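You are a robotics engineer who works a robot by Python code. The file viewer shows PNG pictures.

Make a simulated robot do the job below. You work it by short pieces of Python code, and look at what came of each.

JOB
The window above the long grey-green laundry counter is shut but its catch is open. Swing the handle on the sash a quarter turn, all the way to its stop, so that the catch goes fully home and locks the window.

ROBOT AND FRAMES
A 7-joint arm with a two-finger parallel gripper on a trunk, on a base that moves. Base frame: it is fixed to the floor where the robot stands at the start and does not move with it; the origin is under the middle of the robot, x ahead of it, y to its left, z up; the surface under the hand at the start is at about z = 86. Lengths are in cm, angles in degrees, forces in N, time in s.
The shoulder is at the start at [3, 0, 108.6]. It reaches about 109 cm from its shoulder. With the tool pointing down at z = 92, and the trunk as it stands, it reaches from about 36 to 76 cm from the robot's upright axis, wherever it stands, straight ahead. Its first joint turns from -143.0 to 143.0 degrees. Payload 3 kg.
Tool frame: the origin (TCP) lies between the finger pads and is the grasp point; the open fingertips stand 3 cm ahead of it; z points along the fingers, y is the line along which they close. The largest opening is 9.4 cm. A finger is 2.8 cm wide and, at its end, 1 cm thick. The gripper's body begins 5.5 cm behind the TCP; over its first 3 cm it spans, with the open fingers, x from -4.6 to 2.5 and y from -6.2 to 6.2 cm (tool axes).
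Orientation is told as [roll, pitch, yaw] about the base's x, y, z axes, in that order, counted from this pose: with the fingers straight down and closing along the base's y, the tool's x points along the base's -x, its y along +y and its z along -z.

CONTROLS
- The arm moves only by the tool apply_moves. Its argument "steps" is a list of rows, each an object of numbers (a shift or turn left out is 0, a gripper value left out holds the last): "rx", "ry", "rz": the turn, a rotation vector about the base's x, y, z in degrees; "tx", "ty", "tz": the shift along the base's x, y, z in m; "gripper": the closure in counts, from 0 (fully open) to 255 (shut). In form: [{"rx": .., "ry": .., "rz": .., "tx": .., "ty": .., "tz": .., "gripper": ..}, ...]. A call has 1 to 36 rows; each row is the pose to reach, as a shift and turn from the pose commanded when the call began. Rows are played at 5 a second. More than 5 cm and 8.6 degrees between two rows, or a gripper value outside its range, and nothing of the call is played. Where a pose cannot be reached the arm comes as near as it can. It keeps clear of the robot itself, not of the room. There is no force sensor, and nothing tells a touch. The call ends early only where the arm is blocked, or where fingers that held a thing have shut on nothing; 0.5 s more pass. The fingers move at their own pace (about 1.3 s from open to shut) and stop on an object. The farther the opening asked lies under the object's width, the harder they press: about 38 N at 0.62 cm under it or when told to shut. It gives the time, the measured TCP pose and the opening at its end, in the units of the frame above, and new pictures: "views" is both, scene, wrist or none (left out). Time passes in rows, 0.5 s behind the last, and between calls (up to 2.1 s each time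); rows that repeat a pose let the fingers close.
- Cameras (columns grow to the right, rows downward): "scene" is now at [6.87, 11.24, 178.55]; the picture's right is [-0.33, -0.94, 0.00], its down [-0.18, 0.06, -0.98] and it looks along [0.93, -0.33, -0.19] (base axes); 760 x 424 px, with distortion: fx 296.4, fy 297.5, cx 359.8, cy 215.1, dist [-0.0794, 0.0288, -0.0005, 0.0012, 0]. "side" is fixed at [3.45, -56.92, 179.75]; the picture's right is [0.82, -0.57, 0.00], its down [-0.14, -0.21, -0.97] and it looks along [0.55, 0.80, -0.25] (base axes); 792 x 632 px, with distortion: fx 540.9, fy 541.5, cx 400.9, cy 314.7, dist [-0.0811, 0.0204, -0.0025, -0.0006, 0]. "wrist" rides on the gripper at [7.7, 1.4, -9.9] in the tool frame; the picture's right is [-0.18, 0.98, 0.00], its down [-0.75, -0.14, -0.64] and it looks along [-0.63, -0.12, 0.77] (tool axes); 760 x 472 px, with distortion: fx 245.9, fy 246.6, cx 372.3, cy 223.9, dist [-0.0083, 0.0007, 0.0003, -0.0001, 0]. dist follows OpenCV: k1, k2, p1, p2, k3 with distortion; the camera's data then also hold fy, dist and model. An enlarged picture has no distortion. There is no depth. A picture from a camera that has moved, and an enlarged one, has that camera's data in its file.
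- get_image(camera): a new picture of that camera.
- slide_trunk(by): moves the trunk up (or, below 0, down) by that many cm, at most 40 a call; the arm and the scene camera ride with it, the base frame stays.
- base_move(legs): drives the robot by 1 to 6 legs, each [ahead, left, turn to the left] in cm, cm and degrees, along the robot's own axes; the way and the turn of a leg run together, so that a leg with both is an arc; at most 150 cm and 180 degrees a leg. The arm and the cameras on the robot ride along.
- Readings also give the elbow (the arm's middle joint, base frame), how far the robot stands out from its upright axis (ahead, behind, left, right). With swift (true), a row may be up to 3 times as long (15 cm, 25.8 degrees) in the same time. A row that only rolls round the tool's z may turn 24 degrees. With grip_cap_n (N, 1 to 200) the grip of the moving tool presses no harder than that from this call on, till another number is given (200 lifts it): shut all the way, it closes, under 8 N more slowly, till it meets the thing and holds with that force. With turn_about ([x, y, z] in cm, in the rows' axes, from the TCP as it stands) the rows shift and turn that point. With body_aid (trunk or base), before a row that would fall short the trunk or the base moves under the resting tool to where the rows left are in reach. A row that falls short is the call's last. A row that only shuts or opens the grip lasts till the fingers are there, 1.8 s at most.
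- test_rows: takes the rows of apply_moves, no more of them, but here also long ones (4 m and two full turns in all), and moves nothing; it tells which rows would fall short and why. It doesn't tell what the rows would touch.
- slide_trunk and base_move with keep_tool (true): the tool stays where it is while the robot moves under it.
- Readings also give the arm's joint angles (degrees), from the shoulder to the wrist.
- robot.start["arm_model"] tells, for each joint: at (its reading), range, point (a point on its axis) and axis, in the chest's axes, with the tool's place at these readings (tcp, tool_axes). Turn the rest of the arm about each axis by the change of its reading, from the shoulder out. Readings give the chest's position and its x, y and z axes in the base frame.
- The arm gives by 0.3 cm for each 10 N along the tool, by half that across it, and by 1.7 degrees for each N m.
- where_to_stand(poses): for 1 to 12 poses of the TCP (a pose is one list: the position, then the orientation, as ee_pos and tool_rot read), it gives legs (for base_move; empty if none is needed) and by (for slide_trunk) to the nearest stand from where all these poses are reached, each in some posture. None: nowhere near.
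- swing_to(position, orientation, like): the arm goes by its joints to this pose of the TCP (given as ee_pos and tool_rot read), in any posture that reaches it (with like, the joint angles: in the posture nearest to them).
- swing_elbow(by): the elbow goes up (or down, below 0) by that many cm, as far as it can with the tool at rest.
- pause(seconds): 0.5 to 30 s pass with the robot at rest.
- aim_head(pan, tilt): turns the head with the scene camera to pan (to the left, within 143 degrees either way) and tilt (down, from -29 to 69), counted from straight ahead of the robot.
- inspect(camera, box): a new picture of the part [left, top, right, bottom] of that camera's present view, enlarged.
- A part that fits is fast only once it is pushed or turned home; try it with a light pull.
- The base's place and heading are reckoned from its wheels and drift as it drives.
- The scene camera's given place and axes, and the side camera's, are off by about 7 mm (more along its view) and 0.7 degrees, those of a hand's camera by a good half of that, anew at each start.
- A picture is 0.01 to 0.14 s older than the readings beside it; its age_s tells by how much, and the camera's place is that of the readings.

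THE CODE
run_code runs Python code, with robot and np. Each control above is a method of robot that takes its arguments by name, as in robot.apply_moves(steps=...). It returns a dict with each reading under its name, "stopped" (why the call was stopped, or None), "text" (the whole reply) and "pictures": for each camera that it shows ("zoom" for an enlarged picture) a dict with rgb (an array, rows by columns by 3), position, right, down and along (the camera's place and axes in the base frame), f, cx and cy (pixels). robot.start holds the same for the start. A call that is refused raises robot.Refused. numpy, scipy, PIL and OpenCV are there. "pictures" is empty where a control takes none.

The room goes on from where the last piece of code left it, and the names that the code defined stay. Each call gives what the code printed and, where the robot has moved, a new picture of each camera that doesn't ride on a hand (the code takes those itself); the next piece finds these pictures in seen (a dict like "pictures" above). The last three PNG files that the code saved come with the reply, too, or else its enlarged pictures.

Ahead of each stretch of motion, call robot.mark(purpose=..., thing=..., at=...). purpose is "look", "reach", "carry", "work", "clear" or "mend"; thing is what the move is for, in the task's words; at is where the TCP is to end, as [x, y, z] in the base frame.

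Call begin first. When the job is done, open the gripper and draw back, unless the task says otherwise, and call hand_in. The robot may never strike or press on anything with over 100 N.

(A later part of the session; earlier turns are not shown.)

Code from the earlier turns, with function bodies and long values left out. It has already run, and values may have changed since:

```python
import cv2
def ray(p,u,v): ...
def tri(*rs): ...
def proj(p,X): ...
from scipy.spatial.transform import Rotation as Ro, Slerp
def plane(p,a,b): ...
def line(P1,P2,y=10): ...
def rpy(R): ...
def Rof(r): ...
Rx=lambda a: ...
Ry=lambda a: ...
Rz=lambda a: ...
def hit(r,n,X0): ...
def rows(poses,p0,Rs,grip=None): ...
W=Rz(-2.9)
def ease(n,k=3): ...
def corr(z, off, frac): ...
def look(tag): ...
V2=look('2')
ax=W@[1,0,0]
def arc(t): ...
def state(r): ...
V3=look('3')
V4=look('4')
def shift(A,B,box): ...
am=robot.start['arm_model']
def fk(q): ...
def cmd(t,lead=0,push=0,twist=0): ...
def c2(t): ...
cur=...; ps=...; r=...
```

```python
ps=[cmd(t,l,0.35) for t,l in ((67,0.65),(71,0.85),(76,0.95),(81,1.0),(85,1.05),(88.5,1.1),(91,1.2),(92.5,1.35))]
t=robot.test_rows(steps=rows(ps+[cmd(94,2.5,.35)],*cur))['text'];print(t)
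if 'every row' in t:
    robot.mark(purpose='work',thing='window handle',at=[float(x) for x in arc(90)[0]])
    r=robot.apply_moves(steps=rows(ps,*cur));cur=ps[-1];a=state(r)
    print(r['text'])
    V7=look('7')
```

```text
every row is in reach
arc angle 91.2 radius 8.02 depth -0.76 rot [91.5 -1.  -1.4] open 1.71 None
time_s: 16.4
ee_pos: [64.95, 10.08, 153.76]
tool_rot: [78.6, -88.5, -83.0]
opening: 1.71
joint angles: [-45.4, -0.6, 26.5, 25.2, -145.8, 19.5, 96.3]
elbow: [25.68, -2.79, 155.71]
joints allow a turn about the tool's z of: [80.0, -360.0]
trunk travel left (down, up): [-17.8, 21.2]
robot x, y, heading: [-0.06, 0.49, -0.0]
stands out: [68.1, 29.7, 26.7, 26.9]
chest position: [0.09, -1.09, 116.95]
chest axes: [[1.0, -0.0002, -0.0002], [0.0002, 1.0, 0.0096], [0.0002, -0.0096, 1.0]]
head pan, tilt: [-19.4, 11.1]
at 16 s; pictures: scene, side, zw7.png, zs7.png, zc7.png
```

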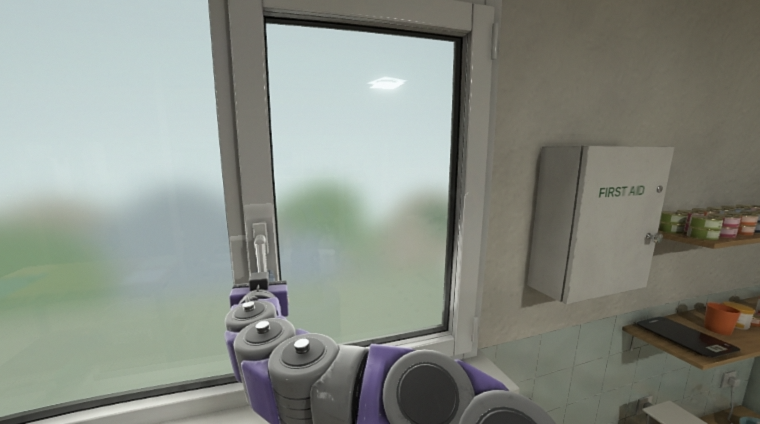

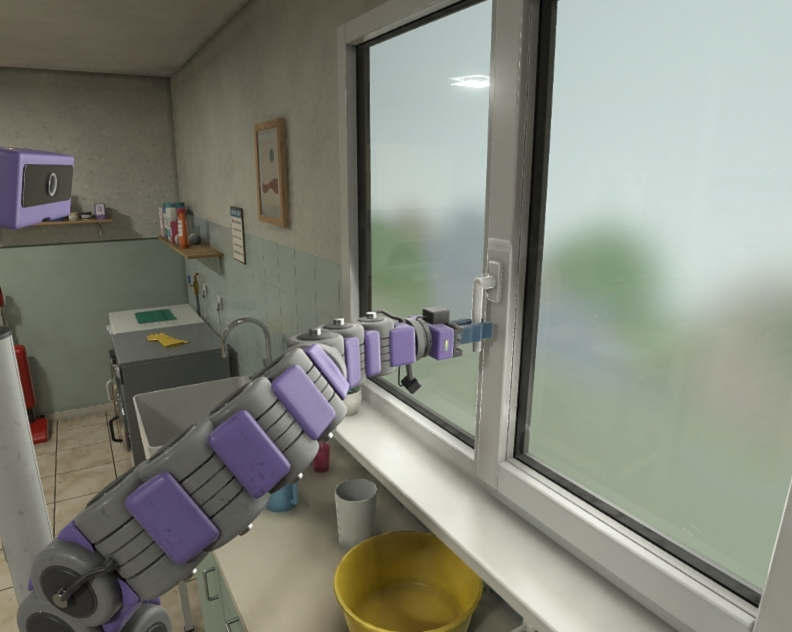

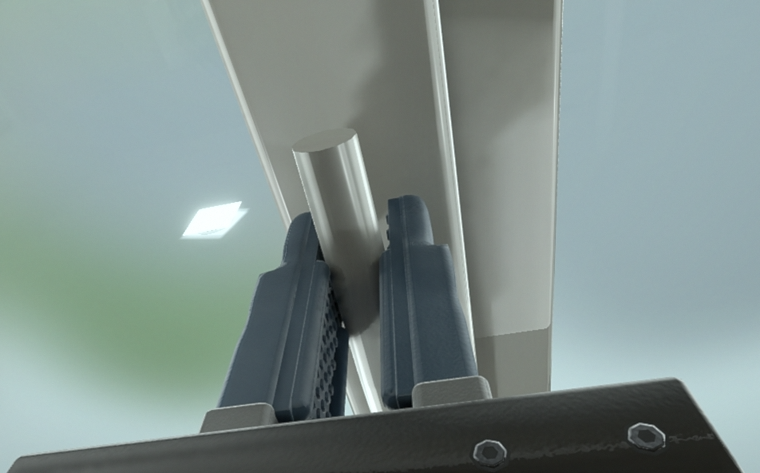

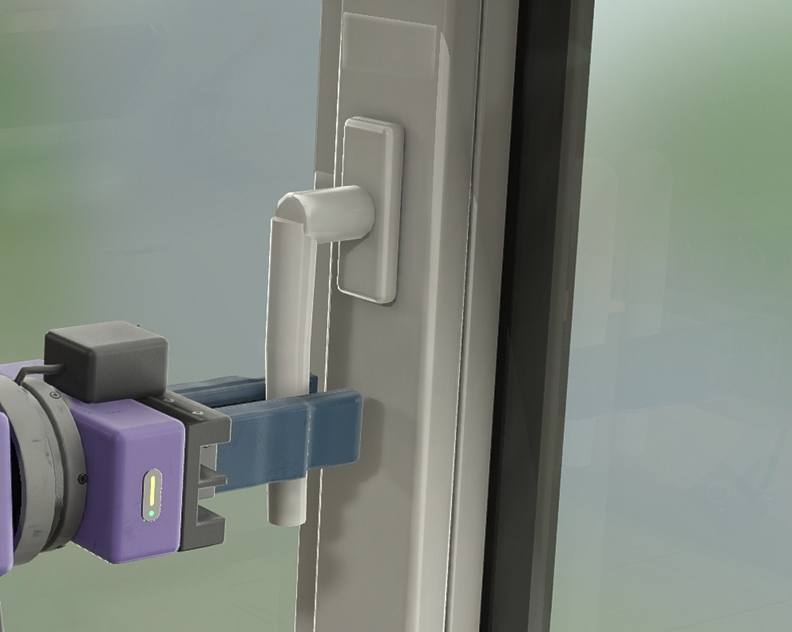

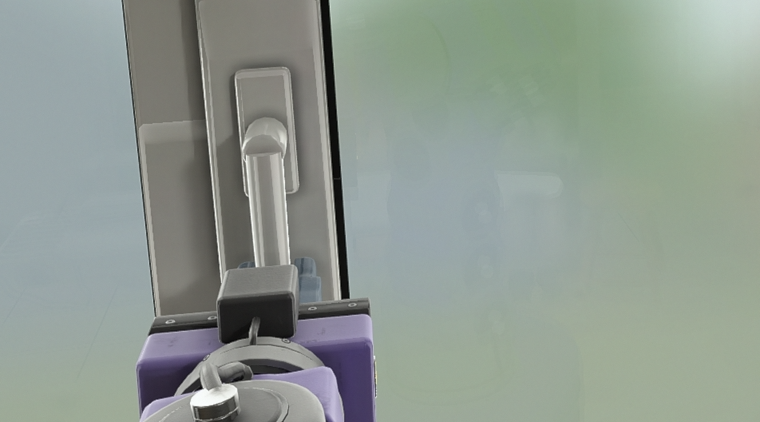

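```python
ps=[cmd(92.5,1.65,0.35),cmd(92.5,1.9,0.35)]
robot.mark(purpose='work',thing='window handle',at=[float(x) for x in arc(91)[0]])
r=robot.apply_moves(steps=rows(ps,*cur));cur=ps[-1];a=state(r)
print(r['text'])
V8=look('8')
print('tip',shift(V7['zs'],V8['zs'],(262,500,298,535)),'rose',shift(V7['zs'],V8['zs'],(356,108,412,150)),shift(V2['zs'],V8['zs'],(356,108,412,150)))
```

```text
arc angle 91.3 radius 8.02 depth -0.76 rot [90.6 -1.8 -2.1] open 1.68 stopped in row 2: the arm was blocked; the commanded pose is now the measured one
time_s: 17.5
ee_pos: [64.95, 10.09, 153.76]
tool_rot: [73.5, -89.4, -78.9]
opening: 1.68
joint angles: [-45.2, -0.5, 26.1, 25.3, -145.5, 19.9, 96.1]
elbow: [25.77, -2.84, 155.52]
joints allow a turn about the tool's z of: [90.0, -360.0]
trunk travel left (down, up): [-17.8, 21.2]
robot x, y, heading: [-0.23, 0.19, -0.0]
stands out: [68.1, 29.7, 26.7, 26.8]
chest position: [0.09, -0.84, 117.04]
chest axes: [[1.0, 0.0004, -0.0008], [-0.0004, 1.0, 0.0084], [0.0008, -0.0084, 1.0]]
head pan, tilt: [-19.4, 11.1]
stopped in row 2: the arm was blocked; the commanded pose is now the measured one
tip [-0.43 -0.23] rose [-0.01  0.  ] [-0.15  0.05]
at 18 s; pictures: scene, side, zw8.png, zs8.png, zc8.png
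```

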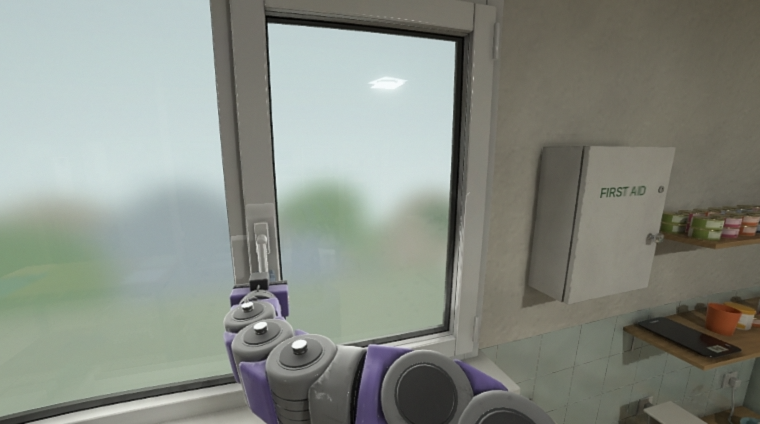

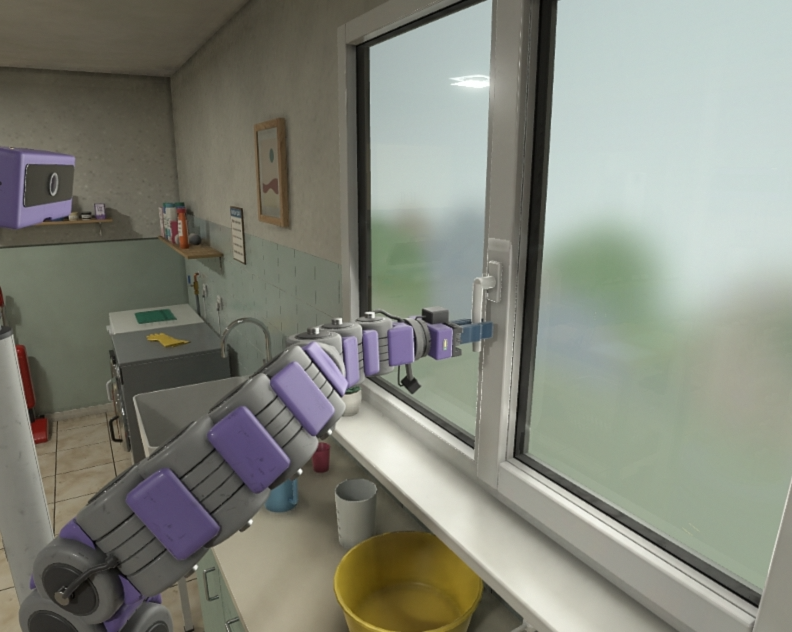

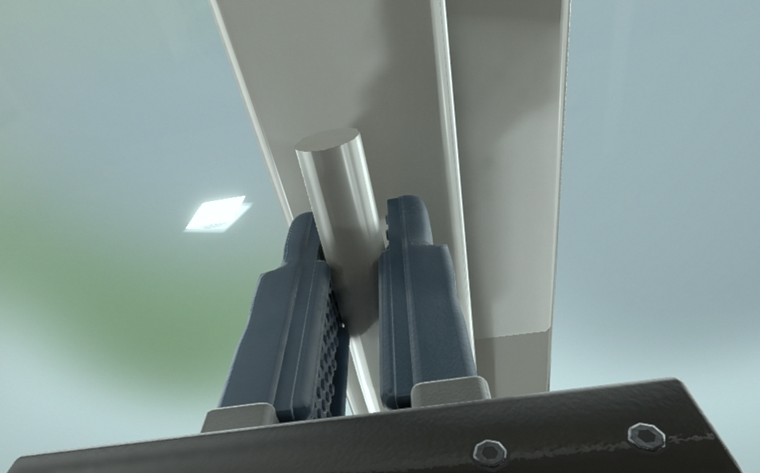

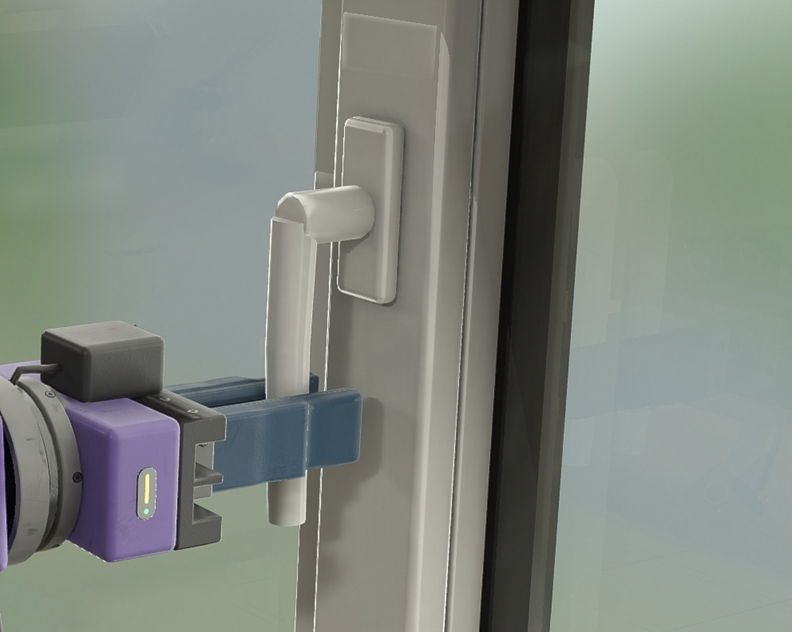

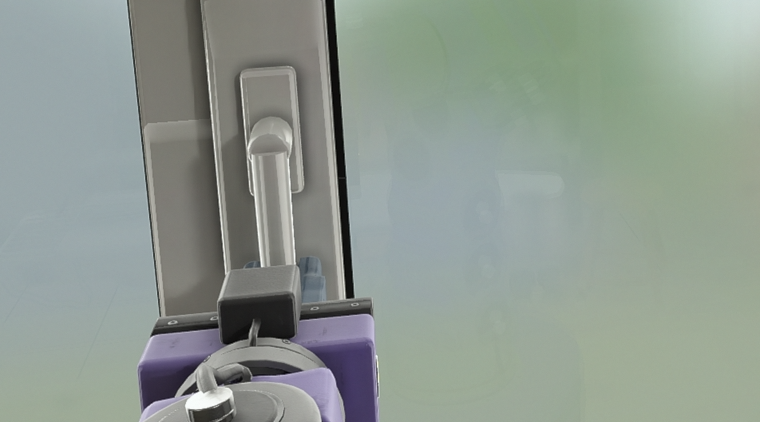

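```python
p8=np.array(r['ee_pos']);R8=Rof(r['tool_rot'])
ps=[(p8-ax*d,R8) for d in (0,1.5,4.5,8.5,12,14.5,15.5)]
robot.mark(purpose='clear',thing='window handle',at=[float(x) for x in ps[-1][0]])
r=robot.apply_moves(steps=rows(ps,p8,R8,grip=[70,40,10,0,0,0,0]),views='wrist');print(r['text'])
V9=look('9')
print('tip',shift(V8['zs'],V9['zs'],(262,505,298,535)),'rose',shift(V2['zs'],V9['zs'],(356,108,412,150)))
```

```text
time_s: 20.5
ee_pos: [49.56, 11.68, 153.8]
tool_rot: [73.8, -88.8, -78.7]
opening: 9.33
joint angles: [-42.8, -7.2, 25.5, 33.4, -137.9, 26.8, 98.9]
elbow: [15.87, -6.67, 156.75]
joints allow a turn about the tool's z of: [80.0, -100.0]
trunk travel left (down, up): [-17.8, 21.2]
robot x, y, heading: [-0.17, 0.51, 0.2]
stands out: [53.1, 29.3, 26.7, 26.8]
chest position: [0.04, 0.09, 117.2]
chest axes: [[1.0, 0.0, -0.001], [0.0, 1.0, -0.0004], [0.001, 0.0004, 1.0]]
head pan, tilt: [-19.4, 11.1]
tip [ 0.06 -0.87] rose [-0.12  0.04]
at 21 s; pictures: scene, side, zw9.png, zs9.png, zc9.png
```

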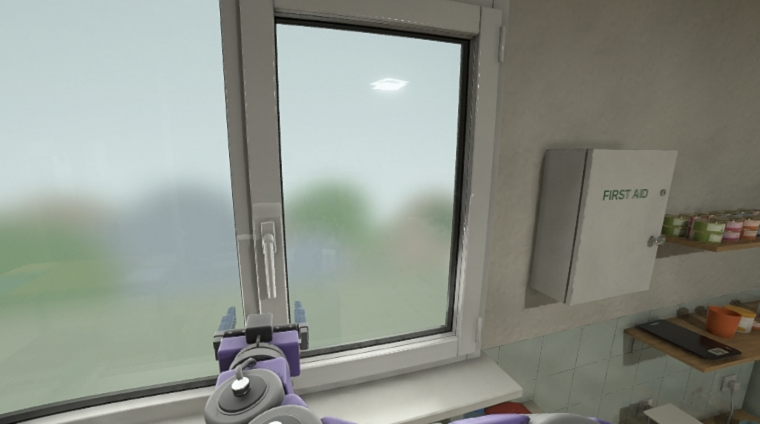

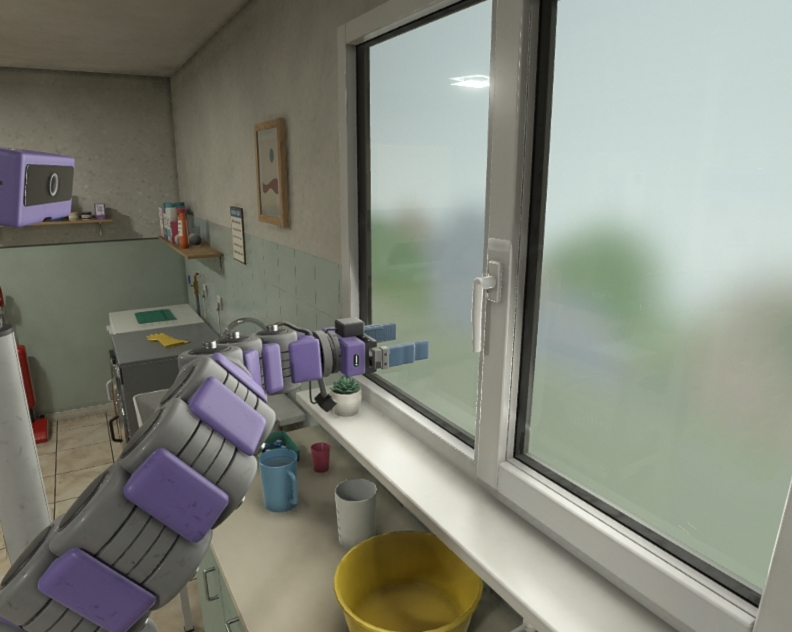

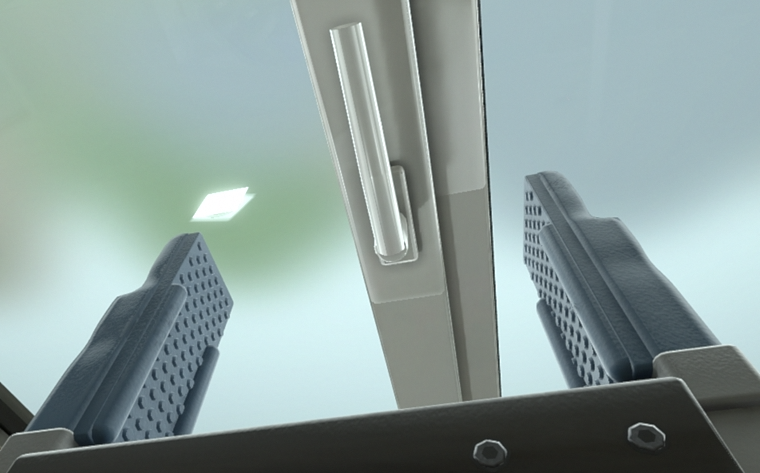

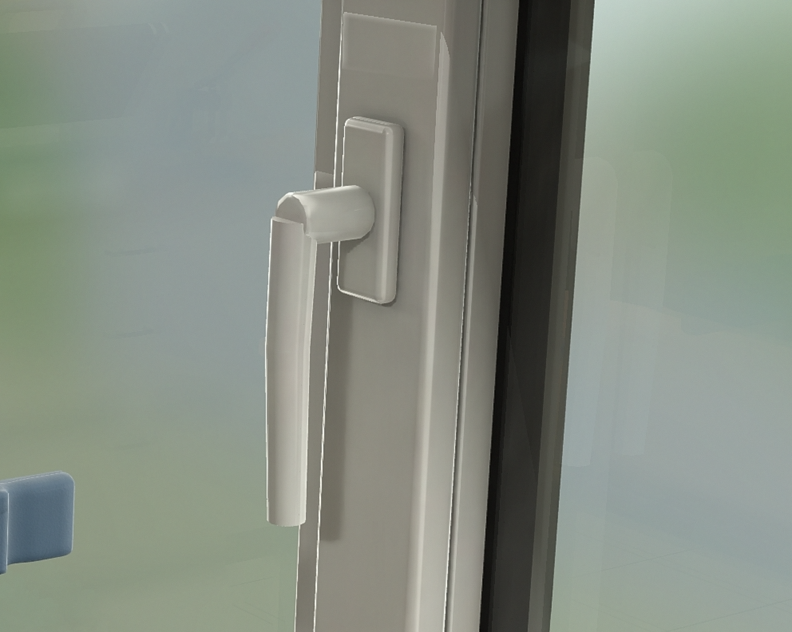

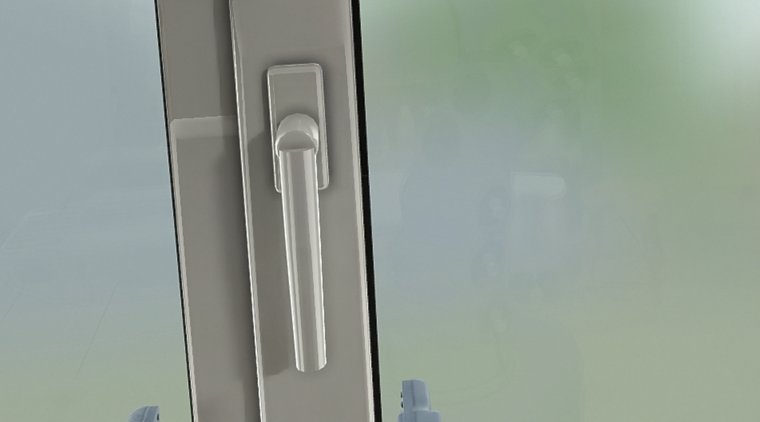

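Request:
hand_in()

```text
Handed in.
```

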